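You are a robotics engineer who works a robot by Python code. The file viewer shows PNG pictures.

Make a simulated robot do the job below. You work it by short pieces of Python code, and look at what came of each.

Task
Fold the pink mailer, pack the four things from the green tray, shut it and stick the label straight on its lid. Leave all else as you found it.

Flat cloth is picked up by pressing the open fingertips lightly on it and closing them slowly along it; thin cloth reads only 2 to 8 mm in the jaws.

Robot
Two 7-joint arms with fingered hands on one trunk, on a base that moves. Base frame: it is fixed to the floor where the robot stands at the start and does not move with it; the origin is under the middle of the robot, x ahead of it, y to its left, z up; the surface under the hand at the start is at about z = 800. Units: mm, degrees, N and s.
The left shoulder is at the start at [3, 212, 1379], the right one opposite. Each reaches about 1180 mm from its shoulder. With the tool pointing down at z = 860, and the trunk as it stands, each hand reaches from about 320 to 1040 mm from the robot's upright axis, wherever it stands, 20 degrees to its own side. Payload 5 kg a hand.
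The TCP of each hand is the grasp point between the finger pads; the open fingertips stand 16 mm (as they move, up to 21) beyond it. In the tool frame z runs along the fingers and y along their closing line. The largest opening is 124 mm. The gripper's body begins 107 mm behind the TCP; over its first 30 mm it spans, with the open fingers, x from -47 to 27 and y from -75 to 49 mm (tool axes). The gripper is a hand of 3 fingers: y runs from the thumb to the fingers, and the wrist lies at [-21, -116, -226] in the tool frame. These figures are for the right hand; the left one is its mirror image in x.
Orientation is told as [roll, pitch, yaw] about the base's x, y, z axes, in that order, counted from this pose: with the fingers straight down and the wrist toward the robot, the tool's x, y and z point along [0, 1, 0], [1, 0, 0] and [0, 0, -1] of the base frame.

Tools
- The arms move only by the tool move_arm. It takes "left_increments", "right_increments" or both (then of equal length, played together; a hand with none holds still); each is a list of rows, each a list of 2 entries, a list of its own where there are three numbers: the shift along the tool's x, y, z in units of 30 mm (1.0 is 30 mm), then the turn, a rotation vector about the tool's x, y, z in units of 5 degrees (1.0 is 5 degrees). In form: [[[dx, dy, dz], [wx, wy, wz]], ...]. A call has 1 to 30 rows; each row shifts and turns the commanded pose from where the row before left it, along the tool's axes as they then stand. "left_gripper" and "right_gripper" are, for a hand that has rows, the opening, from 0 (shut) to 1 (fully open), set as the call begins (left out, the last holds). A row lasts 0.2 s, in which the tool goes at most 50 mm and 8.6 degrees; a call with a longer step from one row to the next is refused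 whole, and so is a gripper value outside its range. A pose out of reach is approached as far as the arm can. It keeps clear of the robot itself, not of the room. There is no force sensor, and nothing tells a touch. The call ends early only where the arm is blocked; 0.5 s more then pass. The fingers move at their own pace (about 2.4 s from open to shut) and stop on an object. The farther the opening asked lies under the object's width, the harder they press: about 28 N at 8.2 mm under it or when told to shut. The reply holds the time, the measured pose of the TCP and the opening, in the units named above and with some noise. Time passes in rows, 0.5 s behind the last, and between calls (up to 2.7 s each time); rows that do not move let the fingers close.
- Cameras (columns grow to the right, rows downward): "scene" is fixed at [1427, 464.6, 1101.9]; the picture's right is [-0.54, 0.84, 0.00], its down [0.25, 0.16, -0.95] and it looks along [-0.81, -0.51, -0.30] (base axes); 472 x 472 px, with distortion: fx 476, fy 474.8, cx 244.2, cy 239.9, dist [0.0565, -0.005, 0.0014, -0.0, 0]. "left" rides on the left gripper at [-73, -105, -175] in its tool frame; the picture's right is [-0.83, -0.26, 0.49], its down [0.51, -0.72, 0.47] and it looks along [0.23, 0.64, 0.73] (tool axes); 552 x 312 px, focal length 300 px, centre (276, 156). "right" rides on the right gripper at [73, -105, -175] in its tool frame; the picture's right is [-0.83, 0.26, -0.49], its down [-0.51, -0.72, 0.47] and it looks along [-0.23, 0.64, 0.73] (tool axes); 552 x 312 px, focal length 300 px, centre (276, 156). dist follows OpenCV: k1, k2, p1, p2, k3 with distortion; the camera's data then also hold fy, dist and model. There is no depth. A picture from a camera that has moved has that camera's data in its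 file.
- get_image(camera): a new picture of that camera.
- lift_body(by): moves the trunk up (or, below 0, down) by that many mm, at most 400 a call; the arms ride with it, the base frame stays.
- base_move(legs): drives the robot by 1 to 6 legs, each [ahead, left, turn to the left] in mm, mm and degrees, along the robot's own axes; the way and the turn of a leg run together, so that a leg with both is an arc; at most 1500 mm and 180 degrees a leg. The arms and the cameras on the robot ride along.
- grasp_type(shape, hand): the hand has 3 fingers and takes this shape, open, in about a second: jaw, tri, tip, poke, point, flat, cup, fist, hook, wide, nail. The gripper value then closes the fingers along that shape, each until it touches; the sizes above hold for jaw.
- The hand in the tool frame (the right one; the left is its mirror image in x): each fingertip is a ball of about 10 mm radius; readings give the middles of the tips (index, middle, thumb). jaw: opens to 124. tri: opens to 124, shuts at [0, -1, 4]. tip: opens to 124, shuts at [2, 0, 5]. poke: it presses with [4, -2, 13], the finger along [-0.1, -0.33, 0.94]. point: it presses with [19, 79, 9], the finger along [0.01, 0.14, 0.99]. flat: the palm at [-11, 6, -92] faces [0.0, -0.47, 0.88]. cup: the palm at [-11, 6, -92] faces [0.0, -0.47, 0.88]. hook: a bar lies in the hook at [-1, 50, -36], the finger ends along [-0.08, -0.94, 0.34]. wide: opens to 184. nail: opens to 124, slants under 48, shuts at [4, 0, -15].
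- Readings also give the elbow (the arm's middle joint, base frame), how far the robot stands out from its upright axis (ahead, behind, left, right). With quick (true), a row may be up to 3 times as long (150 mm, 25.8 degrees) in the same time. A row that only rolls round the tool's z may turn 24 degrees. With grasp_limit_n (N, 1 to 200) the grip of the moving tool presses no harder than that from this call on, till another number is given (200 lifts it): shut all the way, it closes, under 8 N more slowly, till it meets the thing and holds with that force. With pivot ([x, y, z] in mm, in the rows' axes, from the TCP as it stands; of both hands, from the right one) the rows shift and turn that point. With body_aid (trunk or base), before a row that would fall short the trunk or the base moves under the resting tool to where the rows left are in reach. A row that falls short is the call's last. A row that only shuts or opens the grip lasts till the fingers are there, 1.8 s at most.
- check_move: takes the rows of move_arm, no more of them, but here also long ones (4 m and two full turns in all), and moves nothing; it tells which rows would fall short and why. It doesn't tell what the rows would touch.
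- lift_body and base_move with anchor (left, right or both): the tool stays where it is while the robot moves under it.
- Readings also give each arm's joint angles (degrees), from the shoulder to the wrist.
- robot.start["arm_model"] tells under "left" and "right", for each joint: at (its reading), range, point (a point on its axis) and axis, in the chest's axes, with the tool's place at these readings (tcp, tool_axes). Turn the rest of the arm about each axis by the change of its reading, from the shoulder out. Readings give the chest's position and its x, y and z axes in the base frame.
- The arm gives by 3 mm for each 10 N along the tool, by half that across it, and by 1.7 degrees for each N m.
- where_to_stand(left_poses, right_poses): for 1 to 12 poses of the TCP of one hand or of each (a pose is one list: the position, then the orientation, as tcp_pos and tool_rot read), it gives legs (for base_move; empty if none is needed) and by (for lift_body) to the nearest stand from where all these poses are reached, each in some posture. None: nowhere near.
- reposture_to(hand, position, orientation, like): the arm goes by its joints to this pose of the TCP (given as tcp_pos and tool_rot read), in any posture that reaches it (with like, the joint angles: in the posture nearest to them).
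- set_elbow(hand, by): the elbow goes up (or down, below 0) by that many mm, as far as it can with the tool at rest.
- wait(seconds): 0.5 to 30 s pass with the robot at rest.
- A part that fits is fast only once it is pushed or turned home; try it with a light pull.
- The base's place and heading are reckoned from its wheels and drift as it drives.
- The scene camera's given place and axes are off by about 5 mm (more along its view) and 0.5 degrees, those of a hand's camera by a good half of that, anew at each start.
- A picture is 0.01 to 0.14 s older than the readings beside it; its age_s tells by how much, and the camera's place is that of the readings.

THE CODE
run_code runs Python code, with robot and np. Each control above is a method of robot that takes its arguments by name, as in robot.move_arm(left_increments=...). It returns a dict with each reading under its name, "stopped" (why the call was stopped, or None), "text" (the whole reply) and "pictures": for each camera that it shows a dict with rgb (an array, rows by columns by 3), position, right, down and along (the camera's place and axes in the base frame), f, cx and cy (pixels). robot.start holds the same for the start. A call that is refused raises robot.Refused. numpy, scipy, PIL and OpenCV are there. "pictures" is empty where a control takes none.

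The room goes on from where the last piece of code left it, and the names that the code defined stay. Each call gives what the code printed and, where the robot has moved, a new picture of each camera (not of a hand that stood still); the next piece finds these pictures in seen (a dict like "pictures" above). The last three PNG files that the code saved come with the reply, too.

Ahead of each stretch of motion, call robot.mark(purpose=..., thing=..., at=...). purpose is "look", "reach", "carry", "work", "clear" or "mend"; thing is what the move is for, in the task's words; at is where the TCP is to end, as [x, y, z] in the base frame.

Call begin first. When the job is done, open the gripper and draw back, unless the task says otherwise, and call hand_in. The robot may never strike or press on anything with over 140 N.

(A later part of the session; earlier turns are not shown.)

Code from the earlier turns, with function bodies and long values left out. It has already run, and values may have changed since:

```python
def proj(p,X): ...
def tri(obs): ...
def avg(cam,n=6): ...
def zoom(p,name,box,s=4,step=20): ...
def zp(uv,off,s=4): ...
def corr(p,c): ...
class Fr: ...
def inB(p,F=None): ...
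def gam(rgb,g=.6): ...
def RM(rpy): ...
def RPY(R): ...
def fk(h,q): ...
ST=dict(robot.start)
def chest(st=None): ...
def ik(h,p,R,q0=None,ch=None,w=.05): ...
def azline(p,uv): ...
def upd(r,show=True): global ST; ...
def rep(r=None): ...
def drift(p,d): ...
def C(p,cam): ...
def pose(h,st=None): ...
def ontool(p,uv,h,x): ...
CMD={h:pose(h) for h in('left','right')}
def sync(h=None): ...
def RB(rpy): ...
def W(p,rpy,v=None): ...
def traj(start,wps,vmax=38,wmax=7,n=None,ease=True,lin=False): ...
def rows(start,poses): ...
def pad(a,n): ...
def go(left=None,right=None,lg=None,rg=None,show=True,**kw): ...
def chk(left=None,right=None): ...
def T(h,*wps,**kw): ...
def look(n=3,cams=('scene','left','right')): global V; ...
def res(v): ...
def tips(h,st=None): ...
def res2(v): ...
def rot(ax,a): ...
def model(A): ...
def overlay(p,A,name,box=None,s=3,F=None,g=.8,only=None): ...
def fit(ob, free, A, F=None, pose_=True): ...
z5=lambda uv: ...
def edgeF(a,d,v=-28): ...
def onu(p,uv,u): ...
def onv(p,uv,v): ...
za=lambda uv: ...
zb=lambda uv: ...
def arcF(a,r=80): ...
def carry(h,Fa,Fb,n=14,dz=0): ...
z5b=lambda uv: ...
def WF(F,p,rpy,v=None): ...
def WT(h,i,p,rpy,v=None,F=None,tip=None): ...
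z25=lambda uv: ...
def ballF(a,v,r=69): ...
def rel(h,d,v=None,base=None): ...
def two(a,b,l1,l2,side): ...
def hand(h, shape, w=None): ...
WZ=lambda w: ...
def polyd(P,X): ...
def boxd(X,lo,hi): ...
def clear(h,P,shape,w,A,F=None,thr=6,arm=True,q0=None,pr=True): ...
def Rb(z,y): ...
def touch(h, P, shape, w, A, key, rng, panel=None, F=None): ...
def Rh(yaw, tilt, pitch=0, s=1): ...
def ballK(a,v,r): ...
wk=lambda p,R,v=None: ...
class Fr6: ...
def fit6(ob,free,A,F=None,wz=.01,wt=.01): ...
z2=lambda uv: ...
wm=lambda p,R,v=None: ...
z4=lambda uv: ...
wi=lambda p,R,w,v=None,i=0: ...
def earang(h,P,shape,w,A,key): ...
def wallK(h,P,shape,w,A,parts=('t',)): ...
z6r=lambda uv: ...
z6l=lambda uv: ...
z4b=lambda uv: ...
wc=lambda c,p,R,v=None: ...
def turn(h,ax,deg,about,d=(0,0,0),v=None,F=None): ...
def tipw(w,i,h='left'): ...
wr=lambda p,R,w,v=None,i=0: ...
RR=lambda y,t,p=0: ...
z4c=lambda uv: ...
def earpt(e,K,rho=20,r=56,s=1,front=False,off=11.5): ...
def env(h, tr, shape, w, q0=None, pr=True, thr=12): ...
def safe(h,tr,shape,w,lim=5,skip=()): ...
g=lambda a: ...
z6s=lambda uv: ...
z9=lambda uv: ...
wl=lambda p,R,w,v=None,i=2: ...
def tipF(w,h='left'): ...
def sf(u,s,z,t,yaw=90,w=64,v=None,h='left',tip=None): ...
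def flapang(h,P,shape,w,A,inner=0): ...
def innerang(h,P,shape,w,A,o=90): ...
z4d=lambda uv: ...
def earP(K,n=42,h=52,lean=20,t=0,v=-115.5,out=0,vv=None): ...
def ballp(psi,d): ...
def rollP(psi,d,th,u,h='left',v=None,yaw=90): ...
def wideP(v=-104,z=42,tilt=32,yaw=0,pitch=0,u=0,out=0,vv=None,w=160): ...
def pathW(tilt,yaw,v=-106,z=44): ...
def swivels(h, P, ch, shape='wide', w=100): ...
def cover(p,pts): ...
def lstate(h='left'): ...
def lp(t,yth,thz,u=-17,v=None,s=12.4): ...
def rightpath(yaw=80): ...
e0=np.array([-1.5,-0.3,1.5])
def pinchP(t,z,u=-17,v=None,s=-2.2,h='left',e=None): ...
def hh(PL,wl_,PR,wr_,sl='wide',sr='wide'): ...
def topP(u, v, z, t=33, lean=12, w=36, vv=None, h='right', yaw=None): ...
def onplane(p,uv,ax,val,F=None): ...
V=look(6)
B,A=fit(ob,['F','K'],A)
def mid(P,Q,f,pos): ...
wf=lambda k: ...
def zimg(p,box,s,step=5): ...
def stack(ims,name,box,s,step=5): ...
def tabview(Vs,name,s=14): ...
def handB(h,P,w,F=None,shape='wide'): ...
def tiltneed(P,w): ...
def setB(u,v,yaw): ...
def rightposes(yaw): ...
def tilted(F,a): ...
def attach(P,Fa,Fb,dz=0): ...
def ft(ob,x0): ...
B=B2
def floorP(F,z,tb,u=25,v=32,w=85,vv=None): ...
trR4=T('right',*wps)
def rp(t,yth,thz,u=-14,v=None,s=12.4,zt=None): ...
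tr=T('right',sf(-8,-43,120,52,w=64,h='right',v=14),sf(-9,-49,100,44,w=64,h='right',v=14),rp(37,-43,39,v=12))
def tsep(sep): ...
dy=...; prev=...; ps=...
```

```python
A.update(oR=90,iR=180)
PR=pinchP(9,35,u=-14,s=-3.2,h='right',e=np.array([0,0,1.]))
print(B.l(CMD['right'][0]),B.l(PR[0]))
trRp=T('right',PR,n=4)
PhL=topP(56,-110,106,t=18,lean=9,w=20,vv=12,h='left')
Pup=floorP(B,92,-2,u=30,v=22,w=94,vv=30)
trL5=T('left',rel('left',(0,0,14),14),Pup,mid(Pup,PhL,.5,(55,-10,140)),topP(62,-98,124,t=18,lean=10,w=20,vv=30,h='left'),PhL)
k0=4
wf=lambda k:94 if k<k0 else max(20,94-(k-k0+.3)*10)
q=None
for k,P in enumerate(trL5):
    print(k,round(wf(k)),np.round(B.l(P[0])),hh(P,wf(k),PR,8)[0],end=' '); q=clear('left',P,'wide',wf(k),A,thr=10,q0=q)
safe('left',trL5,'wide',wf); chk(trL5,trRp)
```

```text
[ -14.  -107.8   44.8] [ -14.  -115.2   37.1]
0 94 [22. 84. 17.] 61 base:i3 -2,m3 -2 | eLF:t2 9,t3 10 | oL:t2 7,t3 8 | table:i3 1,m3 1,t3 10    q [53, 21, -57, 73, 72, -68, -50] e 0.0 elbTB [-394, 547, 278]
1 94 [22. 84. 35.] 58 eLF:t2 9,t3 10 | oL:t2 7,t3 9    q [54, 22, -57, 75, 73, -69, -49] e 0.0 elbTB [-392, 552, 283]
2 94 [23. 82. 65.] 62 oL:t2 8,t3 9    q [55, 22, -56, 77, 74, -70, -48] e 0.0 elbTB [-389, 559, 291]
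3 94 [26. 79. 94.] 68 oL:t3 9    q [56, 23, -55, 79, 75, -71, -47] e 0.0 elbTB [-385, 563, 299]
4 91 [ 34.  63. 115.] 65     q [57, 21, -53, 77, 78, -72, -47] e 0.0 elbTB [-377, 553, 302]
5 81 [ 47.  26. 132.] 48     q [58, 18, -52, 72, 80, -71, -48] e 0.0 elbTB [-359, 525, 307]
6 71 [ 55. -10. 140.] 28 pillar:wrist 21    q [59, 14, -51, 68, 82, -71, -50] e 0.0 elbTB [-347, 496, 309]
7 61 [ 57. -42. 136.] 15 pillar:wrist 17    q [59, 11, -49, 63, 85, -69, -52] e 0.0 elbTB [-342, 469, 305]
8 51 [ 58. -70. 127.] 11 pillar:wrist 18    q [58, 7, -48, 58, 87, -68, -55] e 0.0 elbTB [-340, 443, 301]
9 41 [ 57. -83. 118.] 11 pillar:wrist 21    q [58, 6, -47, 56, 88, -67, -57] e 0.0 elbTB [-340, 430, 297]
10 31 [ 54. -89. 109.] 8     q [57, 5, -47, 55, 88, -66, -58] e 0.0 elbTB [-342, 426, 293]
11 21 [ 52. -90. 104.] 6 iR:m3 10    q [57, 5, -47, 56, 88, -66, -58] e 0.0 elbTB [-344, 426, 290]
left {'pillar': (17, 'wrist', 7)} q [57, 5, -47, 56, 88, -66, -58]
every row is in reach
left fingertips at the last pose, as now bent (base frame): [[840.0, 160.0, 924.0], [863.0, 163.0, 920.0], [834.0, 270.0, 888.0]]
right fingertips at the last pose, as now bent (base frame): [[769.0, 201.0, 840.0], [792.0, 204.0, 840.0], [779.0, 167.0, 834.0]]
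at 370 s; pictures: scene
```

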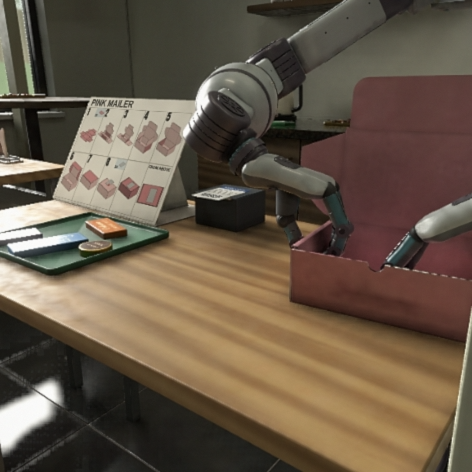

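```python
Pup=floorP(B,98,-2,u=28,v=22,w=94,vv=30)
trL5a=[CMD['left']]*2+T('left',rel('left',(0,0,14),14),Pup)
trL5b=traj(Pup[:2],[mid(Pup,PhL,.35,(44,-2,140)),topP(60,-96,126,t=18,lean=9,w=20,vv=30,h='left'),PhL])
wf=lambda k:max(20,94-(k+.3)*10)
print([hh(P,wf(k),PR,8)[0] for k,P in enumerate(trL5b)])
safe('left',trL5b,'wide',wf)
robot.mark(purpose='reach',thing='pink mailer: top of the right wall',at=list(map(float,trL5b[-1][0])))
r=go(trL5a,trRp,show=False)
r=go(trL5b,None,lg=20/184)
lstate('right'); print(ST['right_fingertips']); print(B.l(tips('left')))
look(8); U0=dict(V)
zoom(gam(V['scene']['rgb'],.7),'a.png',(270,190,360,280),11,5)
zoom(gam(V['left']['rgb'],.8),'c.png',(210,120,470,312),4)
```

```text
[63, 49, 31, 15, 8, 8, 8, 8, 6]
left {'pillar': (21, 'wrist', 5)} q [57, 5, -47, 56, 88, -66, -58]
t 374.3 stopped None
left B [ 52.5 -89.2 106.1] rpy [ -9.7 -17.9 -86.5] w 19.1 elb [-260.6  347.9  288.7] err [0.3 1.1 1.9]
right B [ -13.  -114.    44.1] rpy [-0.1 -9.2 90.1] w 22.2 elb [-409.  -383.3  333.8] err [1.  1.2 7. ]
psi 175 d 41 thumb [ -12.9 -130.4   39. ] ball [ -9.4 -96.   43.6] tips y [17.9, 17.6, -17.0]
[[8.2, 17.9, 4.3], [-15.4, 17.6, 2.5], [0.0, -17.0, 2.4]]
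[[  43.7 -108.   108.3]
 [  69.1 -108.5  105.5]
 [  51.4  -72.    97.7]]
at 374 s; pictures: scene, right, left, a.png, c.png
```

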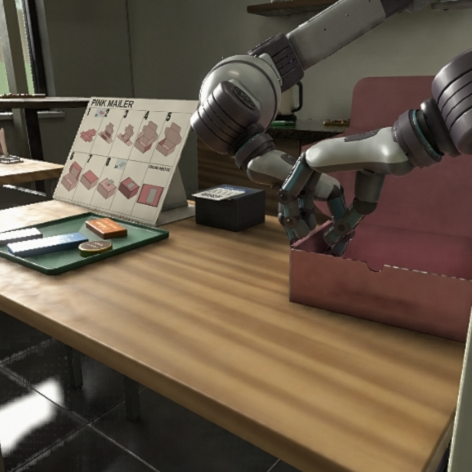

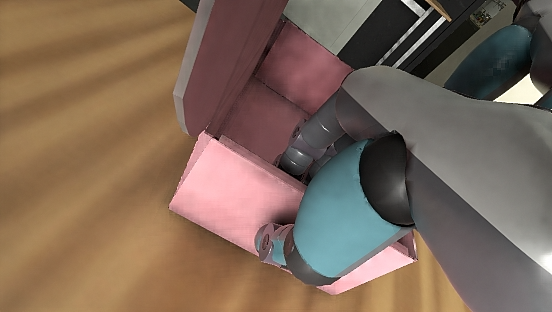

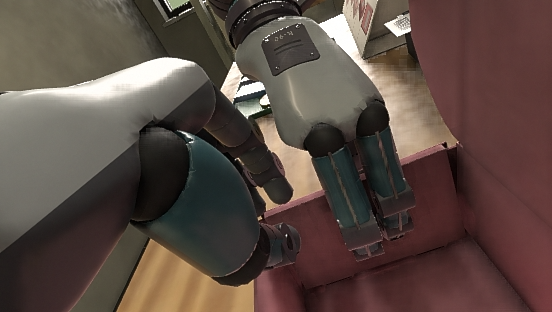

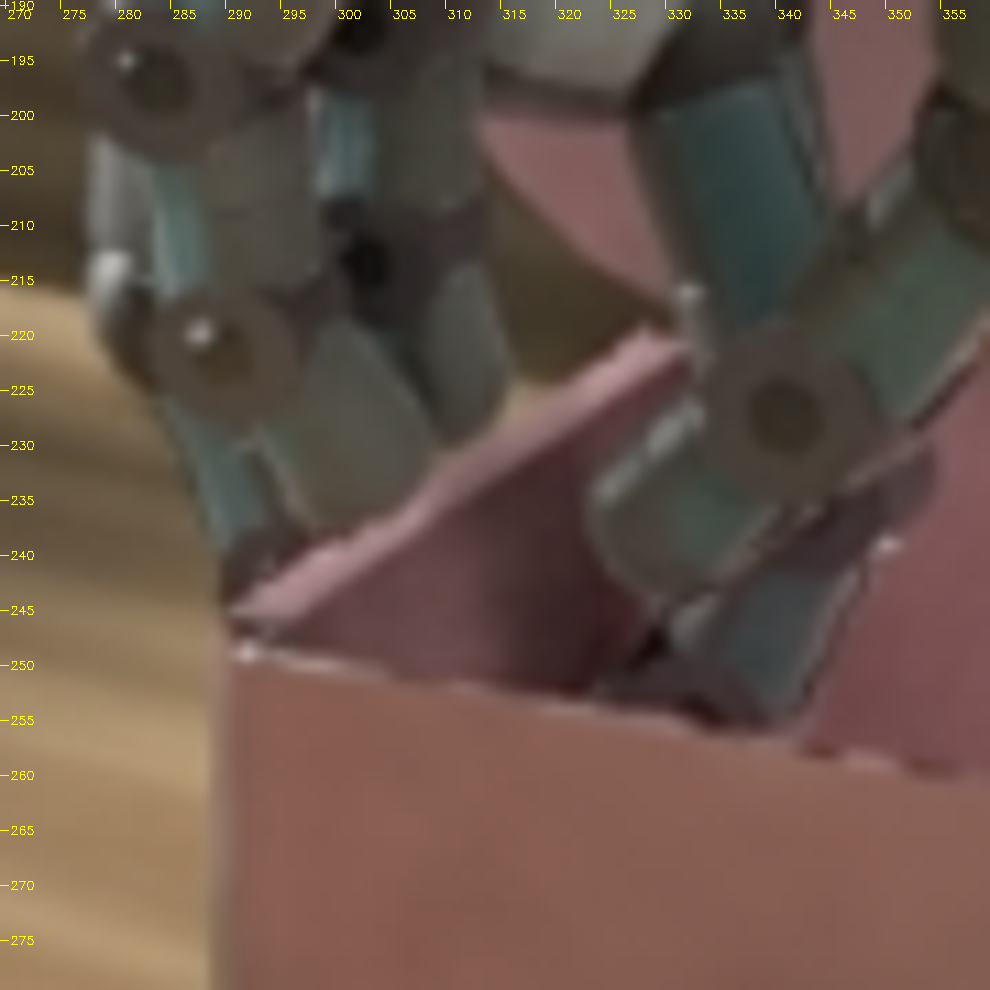

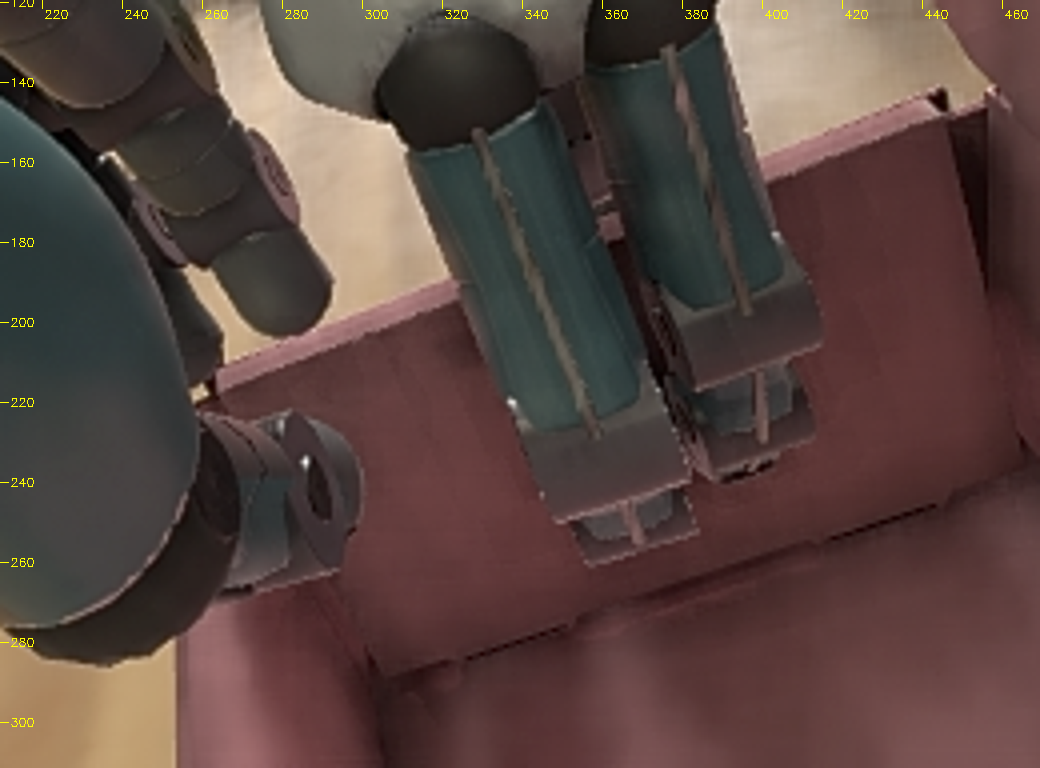

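```python
lV=V['left']
zoom(gam(lV['rgb'],.55),'a.png',(295,255,375,305),13,5)
zoom(gam(lV['rgb'],.55),'b.png',(395,130,475,270),7.5,10)
zoom(gam(V['right']['rgb'],.9),'c.png',(160,110,320,240),6.5,10)
print(B.l(lV['position']))
for uv in[(305,289),(325,284),(352,275.5),(415,254),(445,246),(463,238)]: print(uv,np.round(onplane(lV,uv,2,0),1))
for uv in[(264,217),(324,194),(402,165),(443,148),(264,212),(324,189.5),(440,142)]: print(uv,[np.round(onplane(lV,uv,2,z),1) for z in(83.5,86)])
```

```text
[  3.3  61.2 246.5]
(305, 289) [ 70.5 -99.4   0. ]
(325, 284) [ 51.3 -97.6   0. ]
(352, 275.5) [ 25.8 -96.8   0. ]
(415, 254) [-31.  -96.6   0. ]
(445, 246) [-55.6 -94.6   0. ]
(463, 238) [-71.5 -96.1   0. ]
(264, 217) [array([  71. , -117.8,   83.5]), array([  69.9, -115.1,   86. ])]
(324, 194) [array([  18.3, -116.9,   83.5]), array([  18.1, -114.1,   86. ])]
(402, 165) [array([ -44.1, -114.8,   83.5]), array([ -43.4, -112.1,   86. ])]
(443, 148) [array([ -75.5, -115.5,   83.5]), array([ -74.3, -112.8,   86. ])]
(264, 212) [array([  70.6, -123.5,   83.5]), array([  69.6, -120.7,   86. ])]
(324, 189.5) [array([  17.1, -121.8,   83.5]), array([  16.9, -119. ,   86. ])]
(440, 142) [array([ -77.3, -122.9,   83.5]), array([ -76.1, -120.1,   86. ])]
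at 374 s; pictures: a.png, b.png, c.png
```

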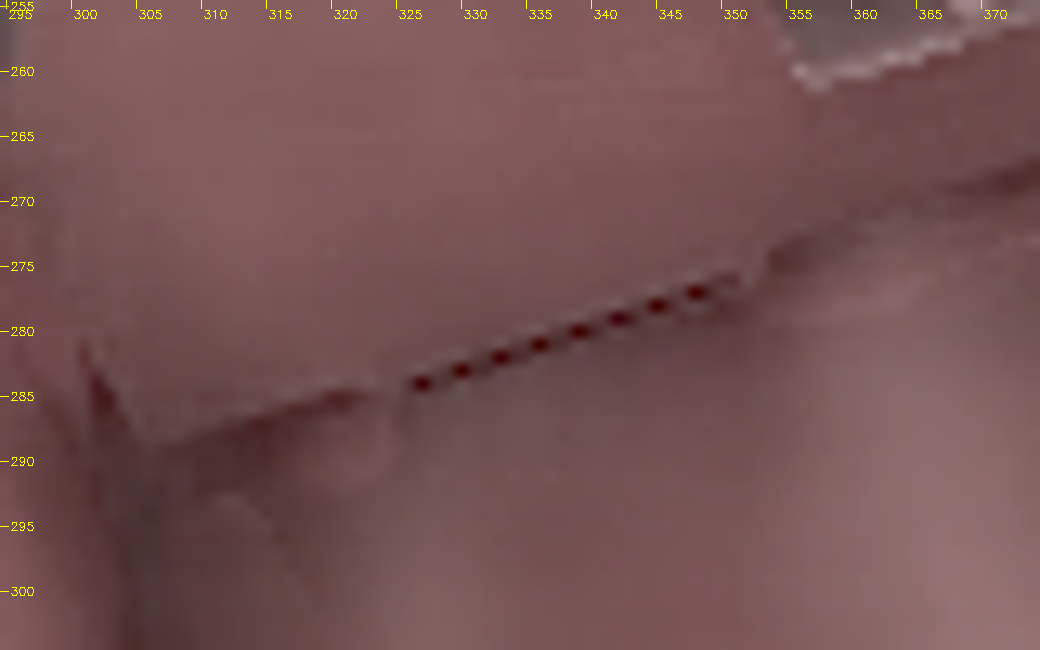

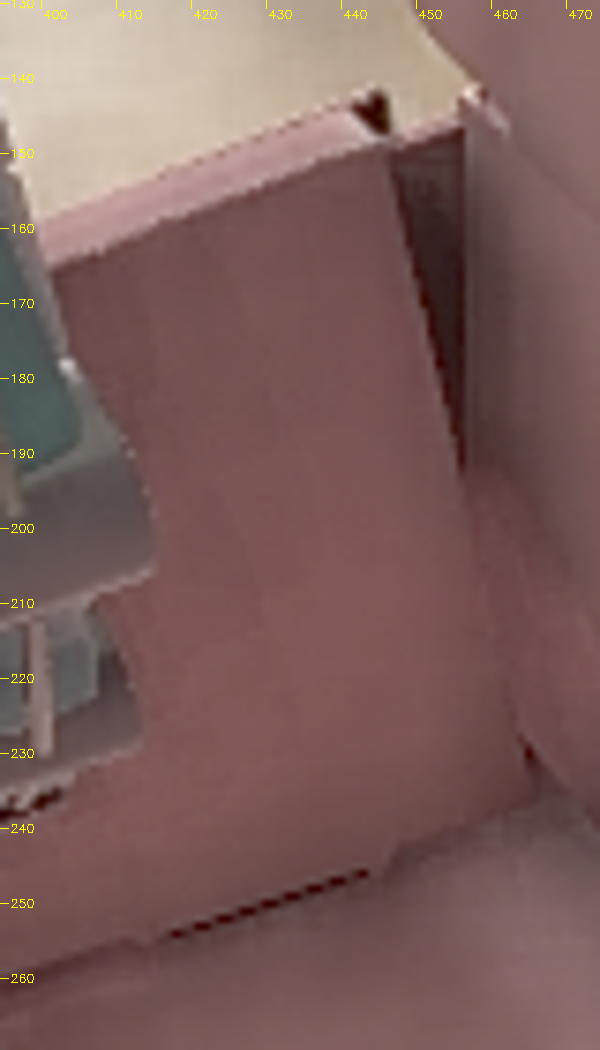

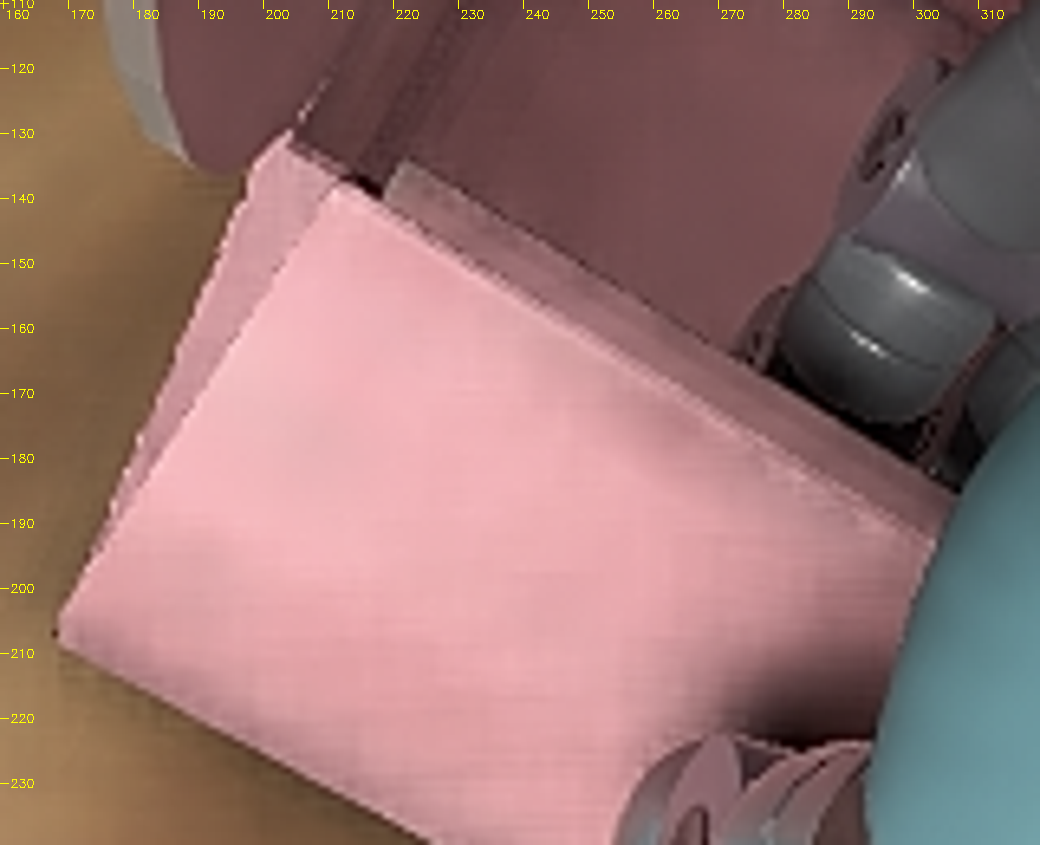

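```python
robot.mark(purpose='work',thing='pink mailer: right inner wall out against the ears',at=list(map(float,pinchP(13,42,u=-14,s=-3.5,h='right',e=0*e0)[0])))
tr=T('right',pinchP(13,42,u=-14,s=-3.5,h='right',e=0*e0),n=4)
r=go(None,pad(tr,10),rg=0.0,grasp_limit_n=200)
lstate('right'); print(ST['right_fingertips'])
look(8); U1=dict(V); lV=V['left']
zoom(gam(lV['rgb'],.55),'a.png',(285,240,375,300),11,5)
zoom(gam(lV['rgb'],.65),'b.png',(210,120,480,312),3.8,10)
zoom(gam(V['scene']['rgb'],.7),'c.png',(270,190,360,280),11,5)
```

```text
t 377.2 stopped None
left B [ 53.  -88.9 106.6] rpy [ -9.7 -17.9 -86.5] w 18.2 elb [-260.6  347.9  288.7] err [0.9 1.3 2.4]
right B [ -14.6 -116.3   45.2] rpy [  0.1 -12.9  89.9] w 14.6 elb [-410.3 -382.5  327.7] err [-0.6 -1.2  0.2]
psi 182 d 38 thumb [ -14.3 -130.5   39.9] ball [ -11.  -101.    44.6] tips y [14.5, 15.1, -15.0]
[[8.1, 14.5, 3.6], [-15.3, 15.1, 4.3], [-0.3, -15.0, 2.0]]
at 377 s; pictures: scene, right, a.png, b.png, c.png
```

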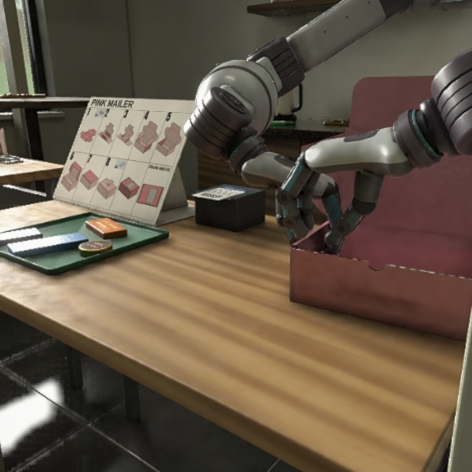

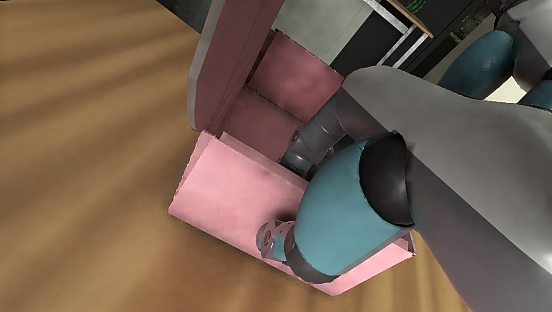

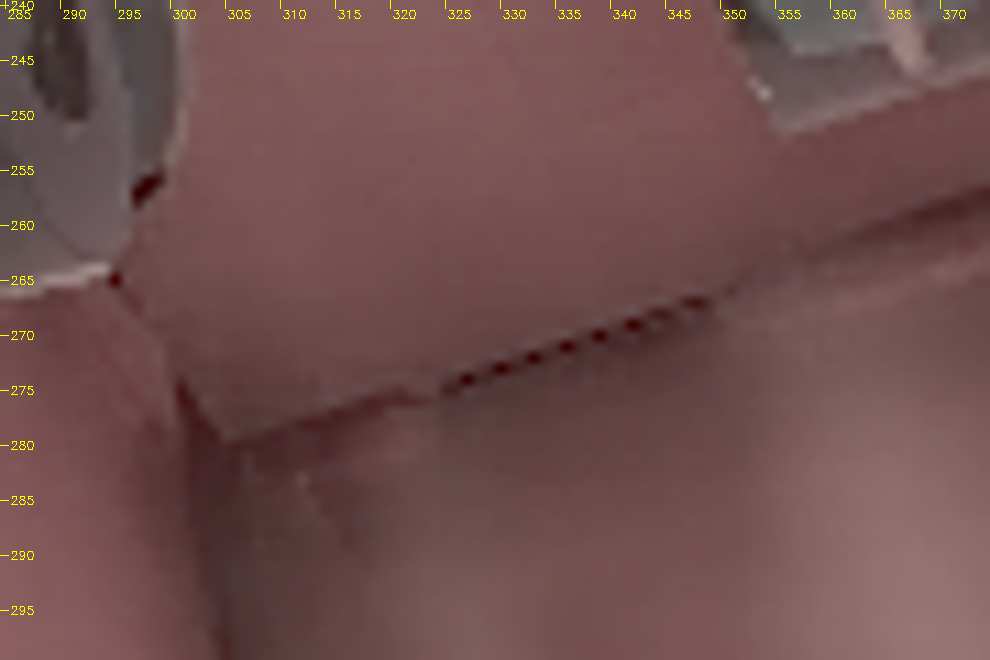

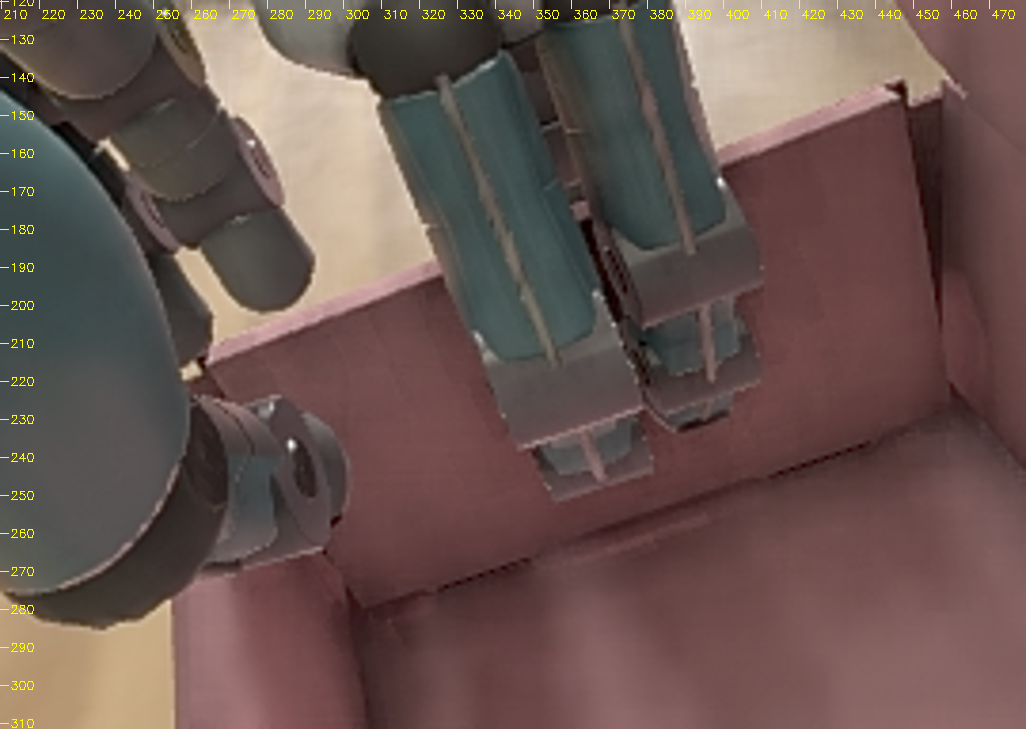

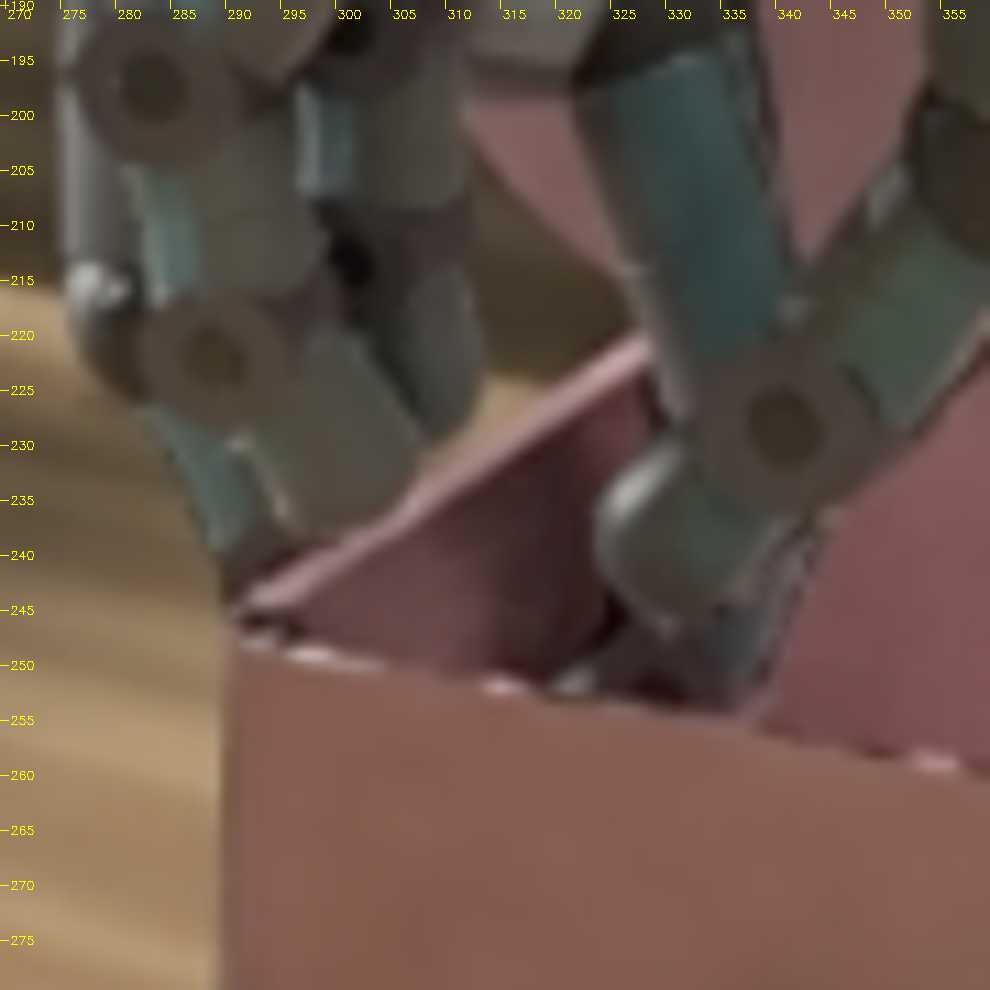

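```python
tr=T('right',pinchP(18,42.5,u=-14,s=-3,h='right',e=0*e0),n=3)
r=go(None,pad(tr,8))
lstate('right'); print(ST['right_fingertips'])
look(8); U2=dict(V); lV=V['left']
zoom(gam(lV['rgb'],.55),'a.png',(285,240,375,300),11,5)
zoom(gam(lV['rgb'],.65),'b.png',(210,120,480,312),3.8,10)
zoom(gam(V['right']['rgb'],.9),'c.png',(160,110,320,240),6.5,10)
```

```text
t 378.9 stopped None
left B [ 53.1 -88.9 106.3] rpy [ -9.8 -17.8 -86.5] w 18.2 elb [-260.6  347.9  288.7] err [1.  1.3 2.1]
right B [ -14.1 -118.    45. ] rpy [ -0.1 -17.8  89.8] w 12.4 elb [-418.4 -380.7  318.4] err [-0.1 -2.1 -0.4]
psi 189 d 36 thumb [ -14.3 -128.4   40. ] ball [ -10.8 -105.2   45.5] tips y [11.7, 13.0, -11.5]
[[8.7, 11.7, 3.9], [-15.3, 13.0, 2.9], [0.1, -11.5, 1.6]]
at 379 s; pictures: scene, right, a.png, b.png, c.png
```

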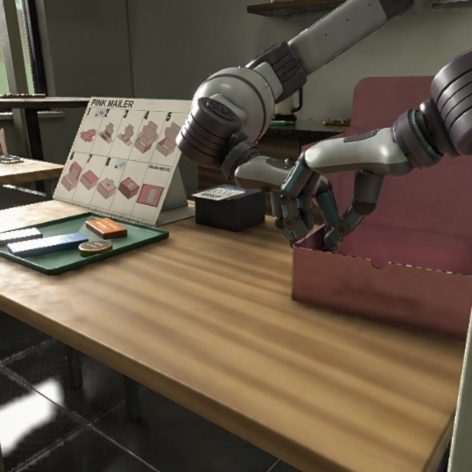

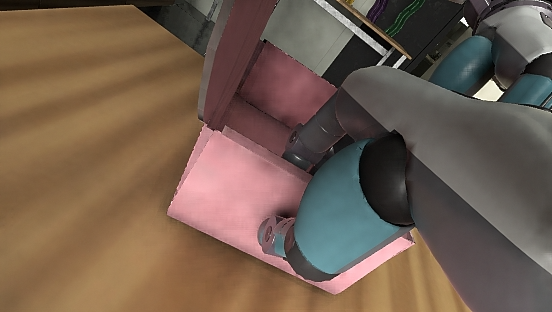

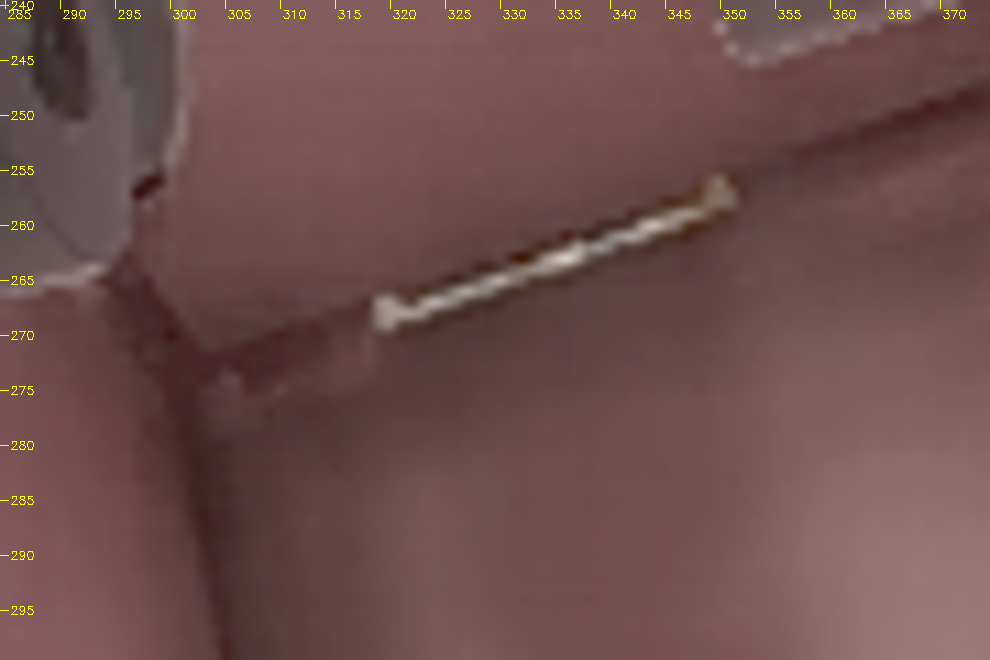

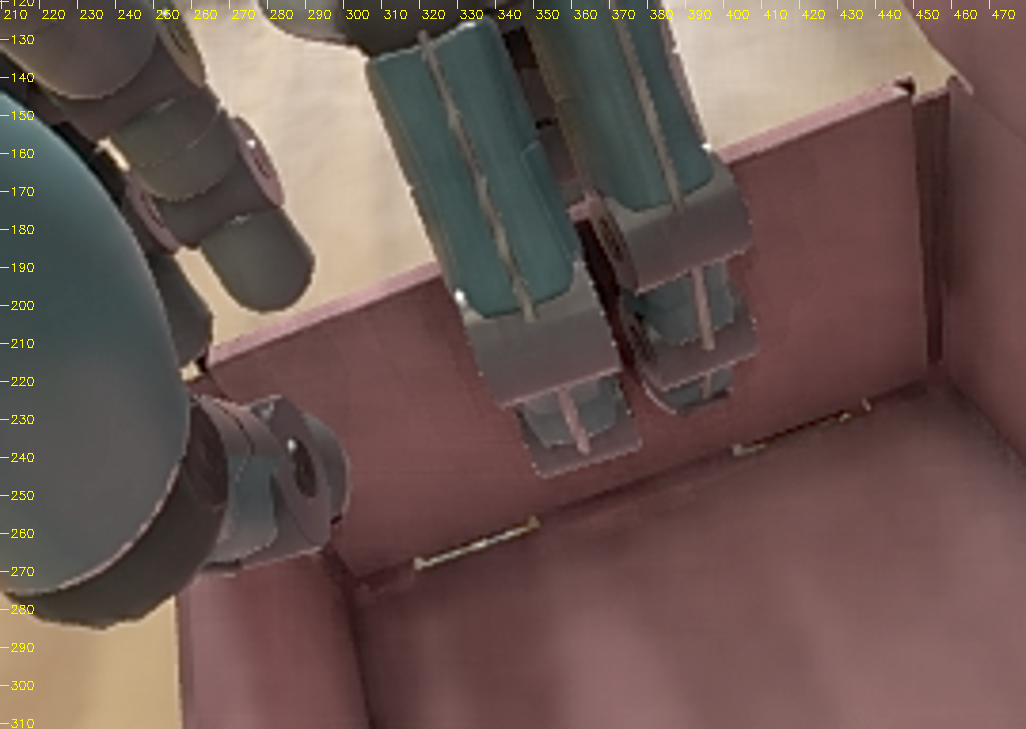

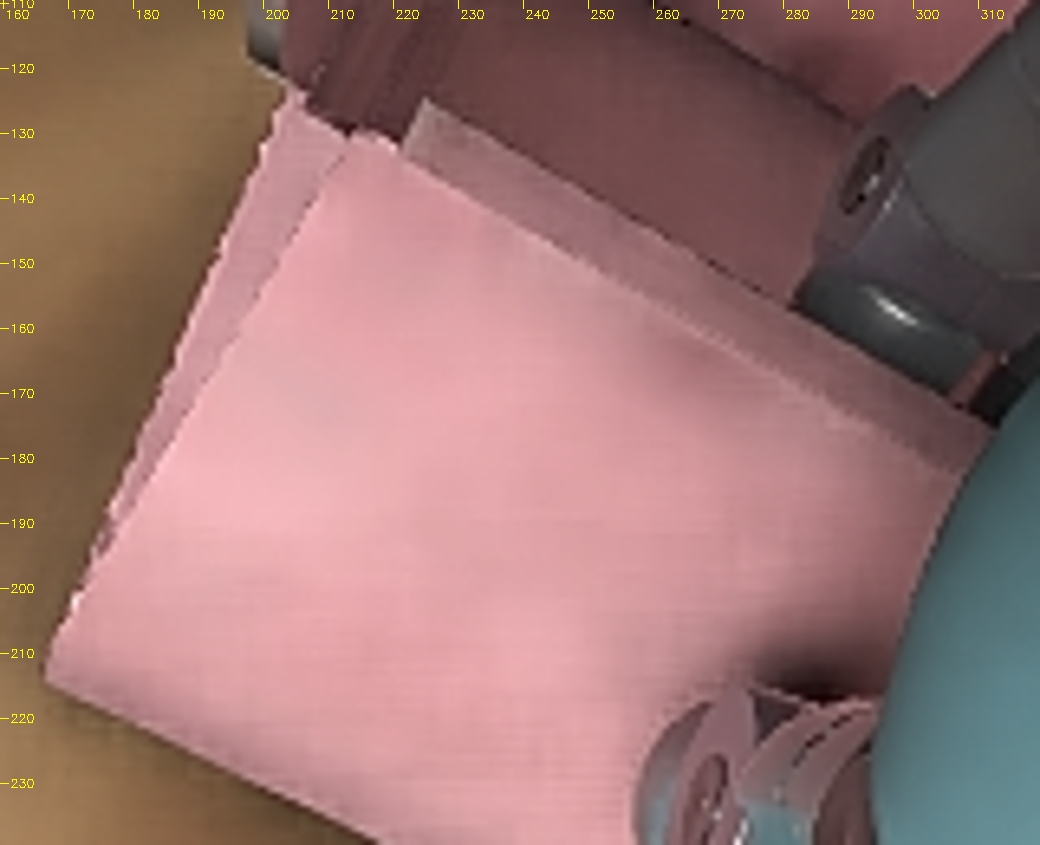

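```python
zoom(gam(V['scene']['rgb'],.7),'a.png',(283,215,335,257),20,5)
zoom(gam(lV['rgb'],.65),'b.png',(250,190,300,230),20,5)
zoom(gam(lV['rgb'],.65),'c.png',(425,128,470,160),20,5)
```

```text
at 379 s; pictures: a.png, b.png, c.png
```

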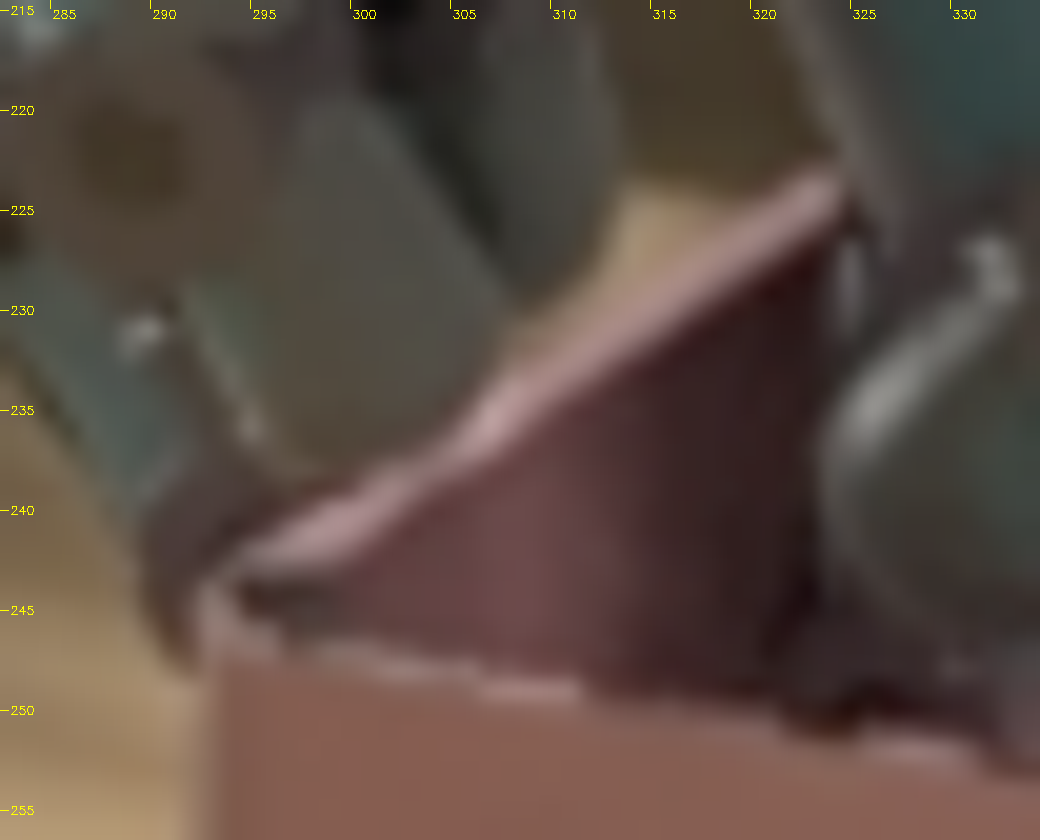

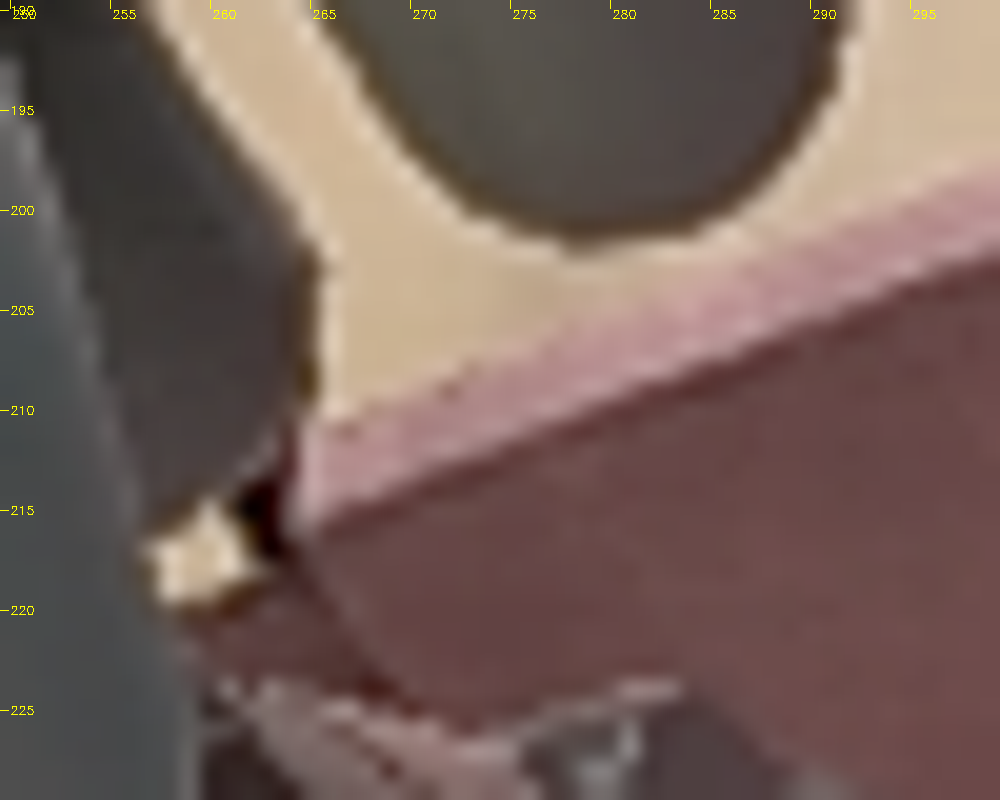

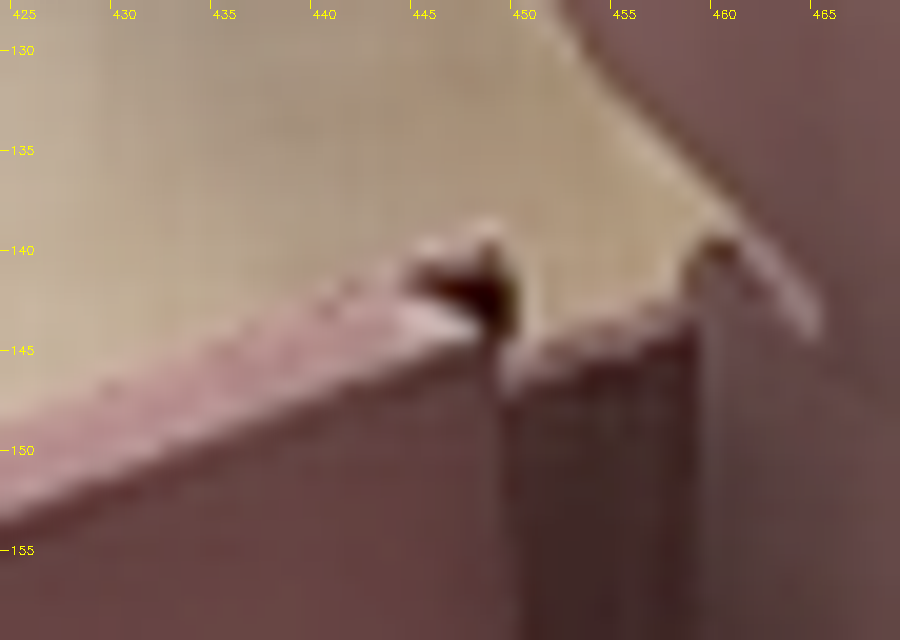

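```python
sV=V['scene']
X,res=tri([(sV,(299.3,242.7)),(lV,(264.7,215.7))]); print('corner',B.l(X),res)
X,res=tri([(sV,(293.8,243.0)),(lV,(265.0,211))]); print('outer',B.l(X),res)
Xt=tips('left'); print(B.l(Xt),proj(sV,Xt),proj(lV,Xt))
X,res=tri([(sV,(301,231)),(lV,(253,203.5))]); print('mid ball',B.l(X),res)
for uv in[(264.7,215.7),(299,202.3),(425,153),(448.5,144.5)]: print(uv,[np.round(onplane(lV,uv,2,z),1) for z in(86,89)])
for uv in[(319,269.5),(351.5,258.5),(402.5,240),(438,227.5)]: print(uv,[np.round(onplane(lV,uv,2,z),1) for z in(0,3)])
```

```text
corner [  67.7 -109.9   88.5] [0.7684319538207308, 1.3800171154276242]
outer [  68.  -117.7   86.5] [0.4798781958830645, 0.8405494655782901]
[[  44.2 -109.3  109.5]
 [  68.8 -107.7  104.9]
 [  51.4  -70.6   96. ]] [[306.2 223.5]
 [300.5 231.2]
 [330.4 238. ]] [[281.7 188.1]
 [254.6 205.8]
 [286.1 243.8]]
mid ball [  69.1 -107.6  106.3] [0.8069205434270762, 1.4909397486273912]
(264.7, 215.7) [array([  69. , -114.2,   86. ]), array([  67.8, -110.9,   89. ])]
(299, 202.3) [array([  39., -114.,   86.]), array([  38.4, -110.7,   89. ])]
(425, 153) [array([ -61.3, -113.3,   86. ]), array([ -60.1, -110. ,   89. ])]
(448.5, 144.5) [array([ -78.1, -112.5,   86. ]), array([ -76.6, -109.2,   89. ])]
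(319, 269.5) [array([  53.5, -112.1,    0. ]), array([  52.9, -110. ,    3. ])]
(351.5, 258.5) [array([  21.3, -111.6,    0. ]), array([  21.1, -109.5,    3. ])]
(402.5, 240) [array([ -27.3, -112. ,    0. ]), array([ -26.9, -109.9,    3. ])]
(438, 227.5) [array([ -59.4, -111.9,    0. ]), array([ -58.6, -109.8,    3. ])]
at 379 s; pictures: none, as the robot has not moved
```

```python
PRn=pinchP(15,39.5,u=-14,s=-1.8,h='right',e=0*e0)
print(B.l(CMD['right'][0]),B.l(PRn[0]))
for du in(0,-3,-5,-7):
    P=rel('left',(du,-3,-12))
    print(du,hh(P,20,PRn,8))
    P2=turn('left',(0,1,0),3,B.l(tips('left'))[1],d=(du,-3,-12)); print('   lean+3',hh(P2,20,PRn,8), np.round(B.l(P2[0]+P2[1]@tipw(20,0,'left')),1),np.round(B.l(P2[0]+P2[1]@tipw(20,1,'left')),1))
```

```text
[ -14.  -115.9   45.4] [ -14.  -116.9   42.5]
0 (8, np.str_('i1'), np.str_('palm'))
   lean+3 (10, np.str_('i1'), np.str_('palm')) [  44.3 -112.8   97.1] [  67.8 -113.1   92.2]
-3 (5, np.str_('i1'), np.str_('palm'))
   lean+3 (7, np.str_('i1'), np.str_('palm')) [  41.3 -112.8   97.1] [  64.8 -113.1   92.2]
-5 (3, np.str_('i1'), np.str_('palm'))
   lean+3 (5, np.str_('i1'), np.str_('palm')) [  39.3 -112.8   97.1] [  62.8 -113.1   92.2]
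-7 (1, np.str_('i1'), np.str_('palm'))
   lean+3 (3, np.str_('i1'), np.str_('palm')) [  37.3 -112.8   97.1] [  60.8 -113.1   92.2]
at 379 s; pictures: none, as the robot has not moved
```

```python
c0=B.l(tips('left'))[1]
Pa=turn('left',(0,1,0),2,c0,d=(-4,-2,-4),v=4)
trLp=T('left',Pa,rel('left',(0,0,-8),4,base=Pa),rel('left',(0,0,-23),3.5,base=Pa))
print(len(trLp))
robot.mark(purpose='work',thing='pink mailer: press the right tabs into their slots',at=list(map(float,trLp[-1][0])))
r=go(None,T('right',PRn,n=3),rg=0.0,grasp_limit_n=8,show=False)
r=go(trLp+[trLp[-1]],None)
lstate('right'); print(ST['right_fingertips'],ST['left_fingertips']); print(B.l(tips('left')))
look(8); U3=dict(V); lV=V['left']
zoom(gam(lV['rgb'],.55),'a.png',(285,235,375,295),11,5)
zoom(gam(lV['rgb'],.65),'b.png',(210,110,480,302),3.8,10)
zoom(gam(V['scene']['rgb'],.7),'c.png',(283,215,335,257),20,5)
```

```text
9
t 382.6 stopped None
left B [ 49.6 -92.5  89.7] rpy [-11.1 -19.4 -85.9] w 19.1 elb [-266.5  336.7  281.3] err [ 1.4 -0.2 11.9]
right B [ -14.9 -118.3   42.9] rpy [ -0.  -14.6  89.8] w 9.6 elb [-415.6 -383.8  328.8] err [-0.9 -1.4  0.4]
psi 189 d 40 thumb [ -15.4 -131.3   36.4] ball [ -11.7 -106.1   41.9] tips y [11.4, 11.8, -14.2]
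[[8.7, 11.4, 4.6], [-15.0, 11.8, 3.6], [0.5, -14.2, 3.0]] [[-9.1, 22.9, 6.4], [15.5, 18.3, 4.8], [0.1, -20.7, 4.2]]
[[  41.1 -116.3   93. ]
 [  65.3 -111.2   88.5]
 [  47.6  -74.5   78.9]]
at 383 s; pictures: scene, right, left, a.png, b.png, c.png
```

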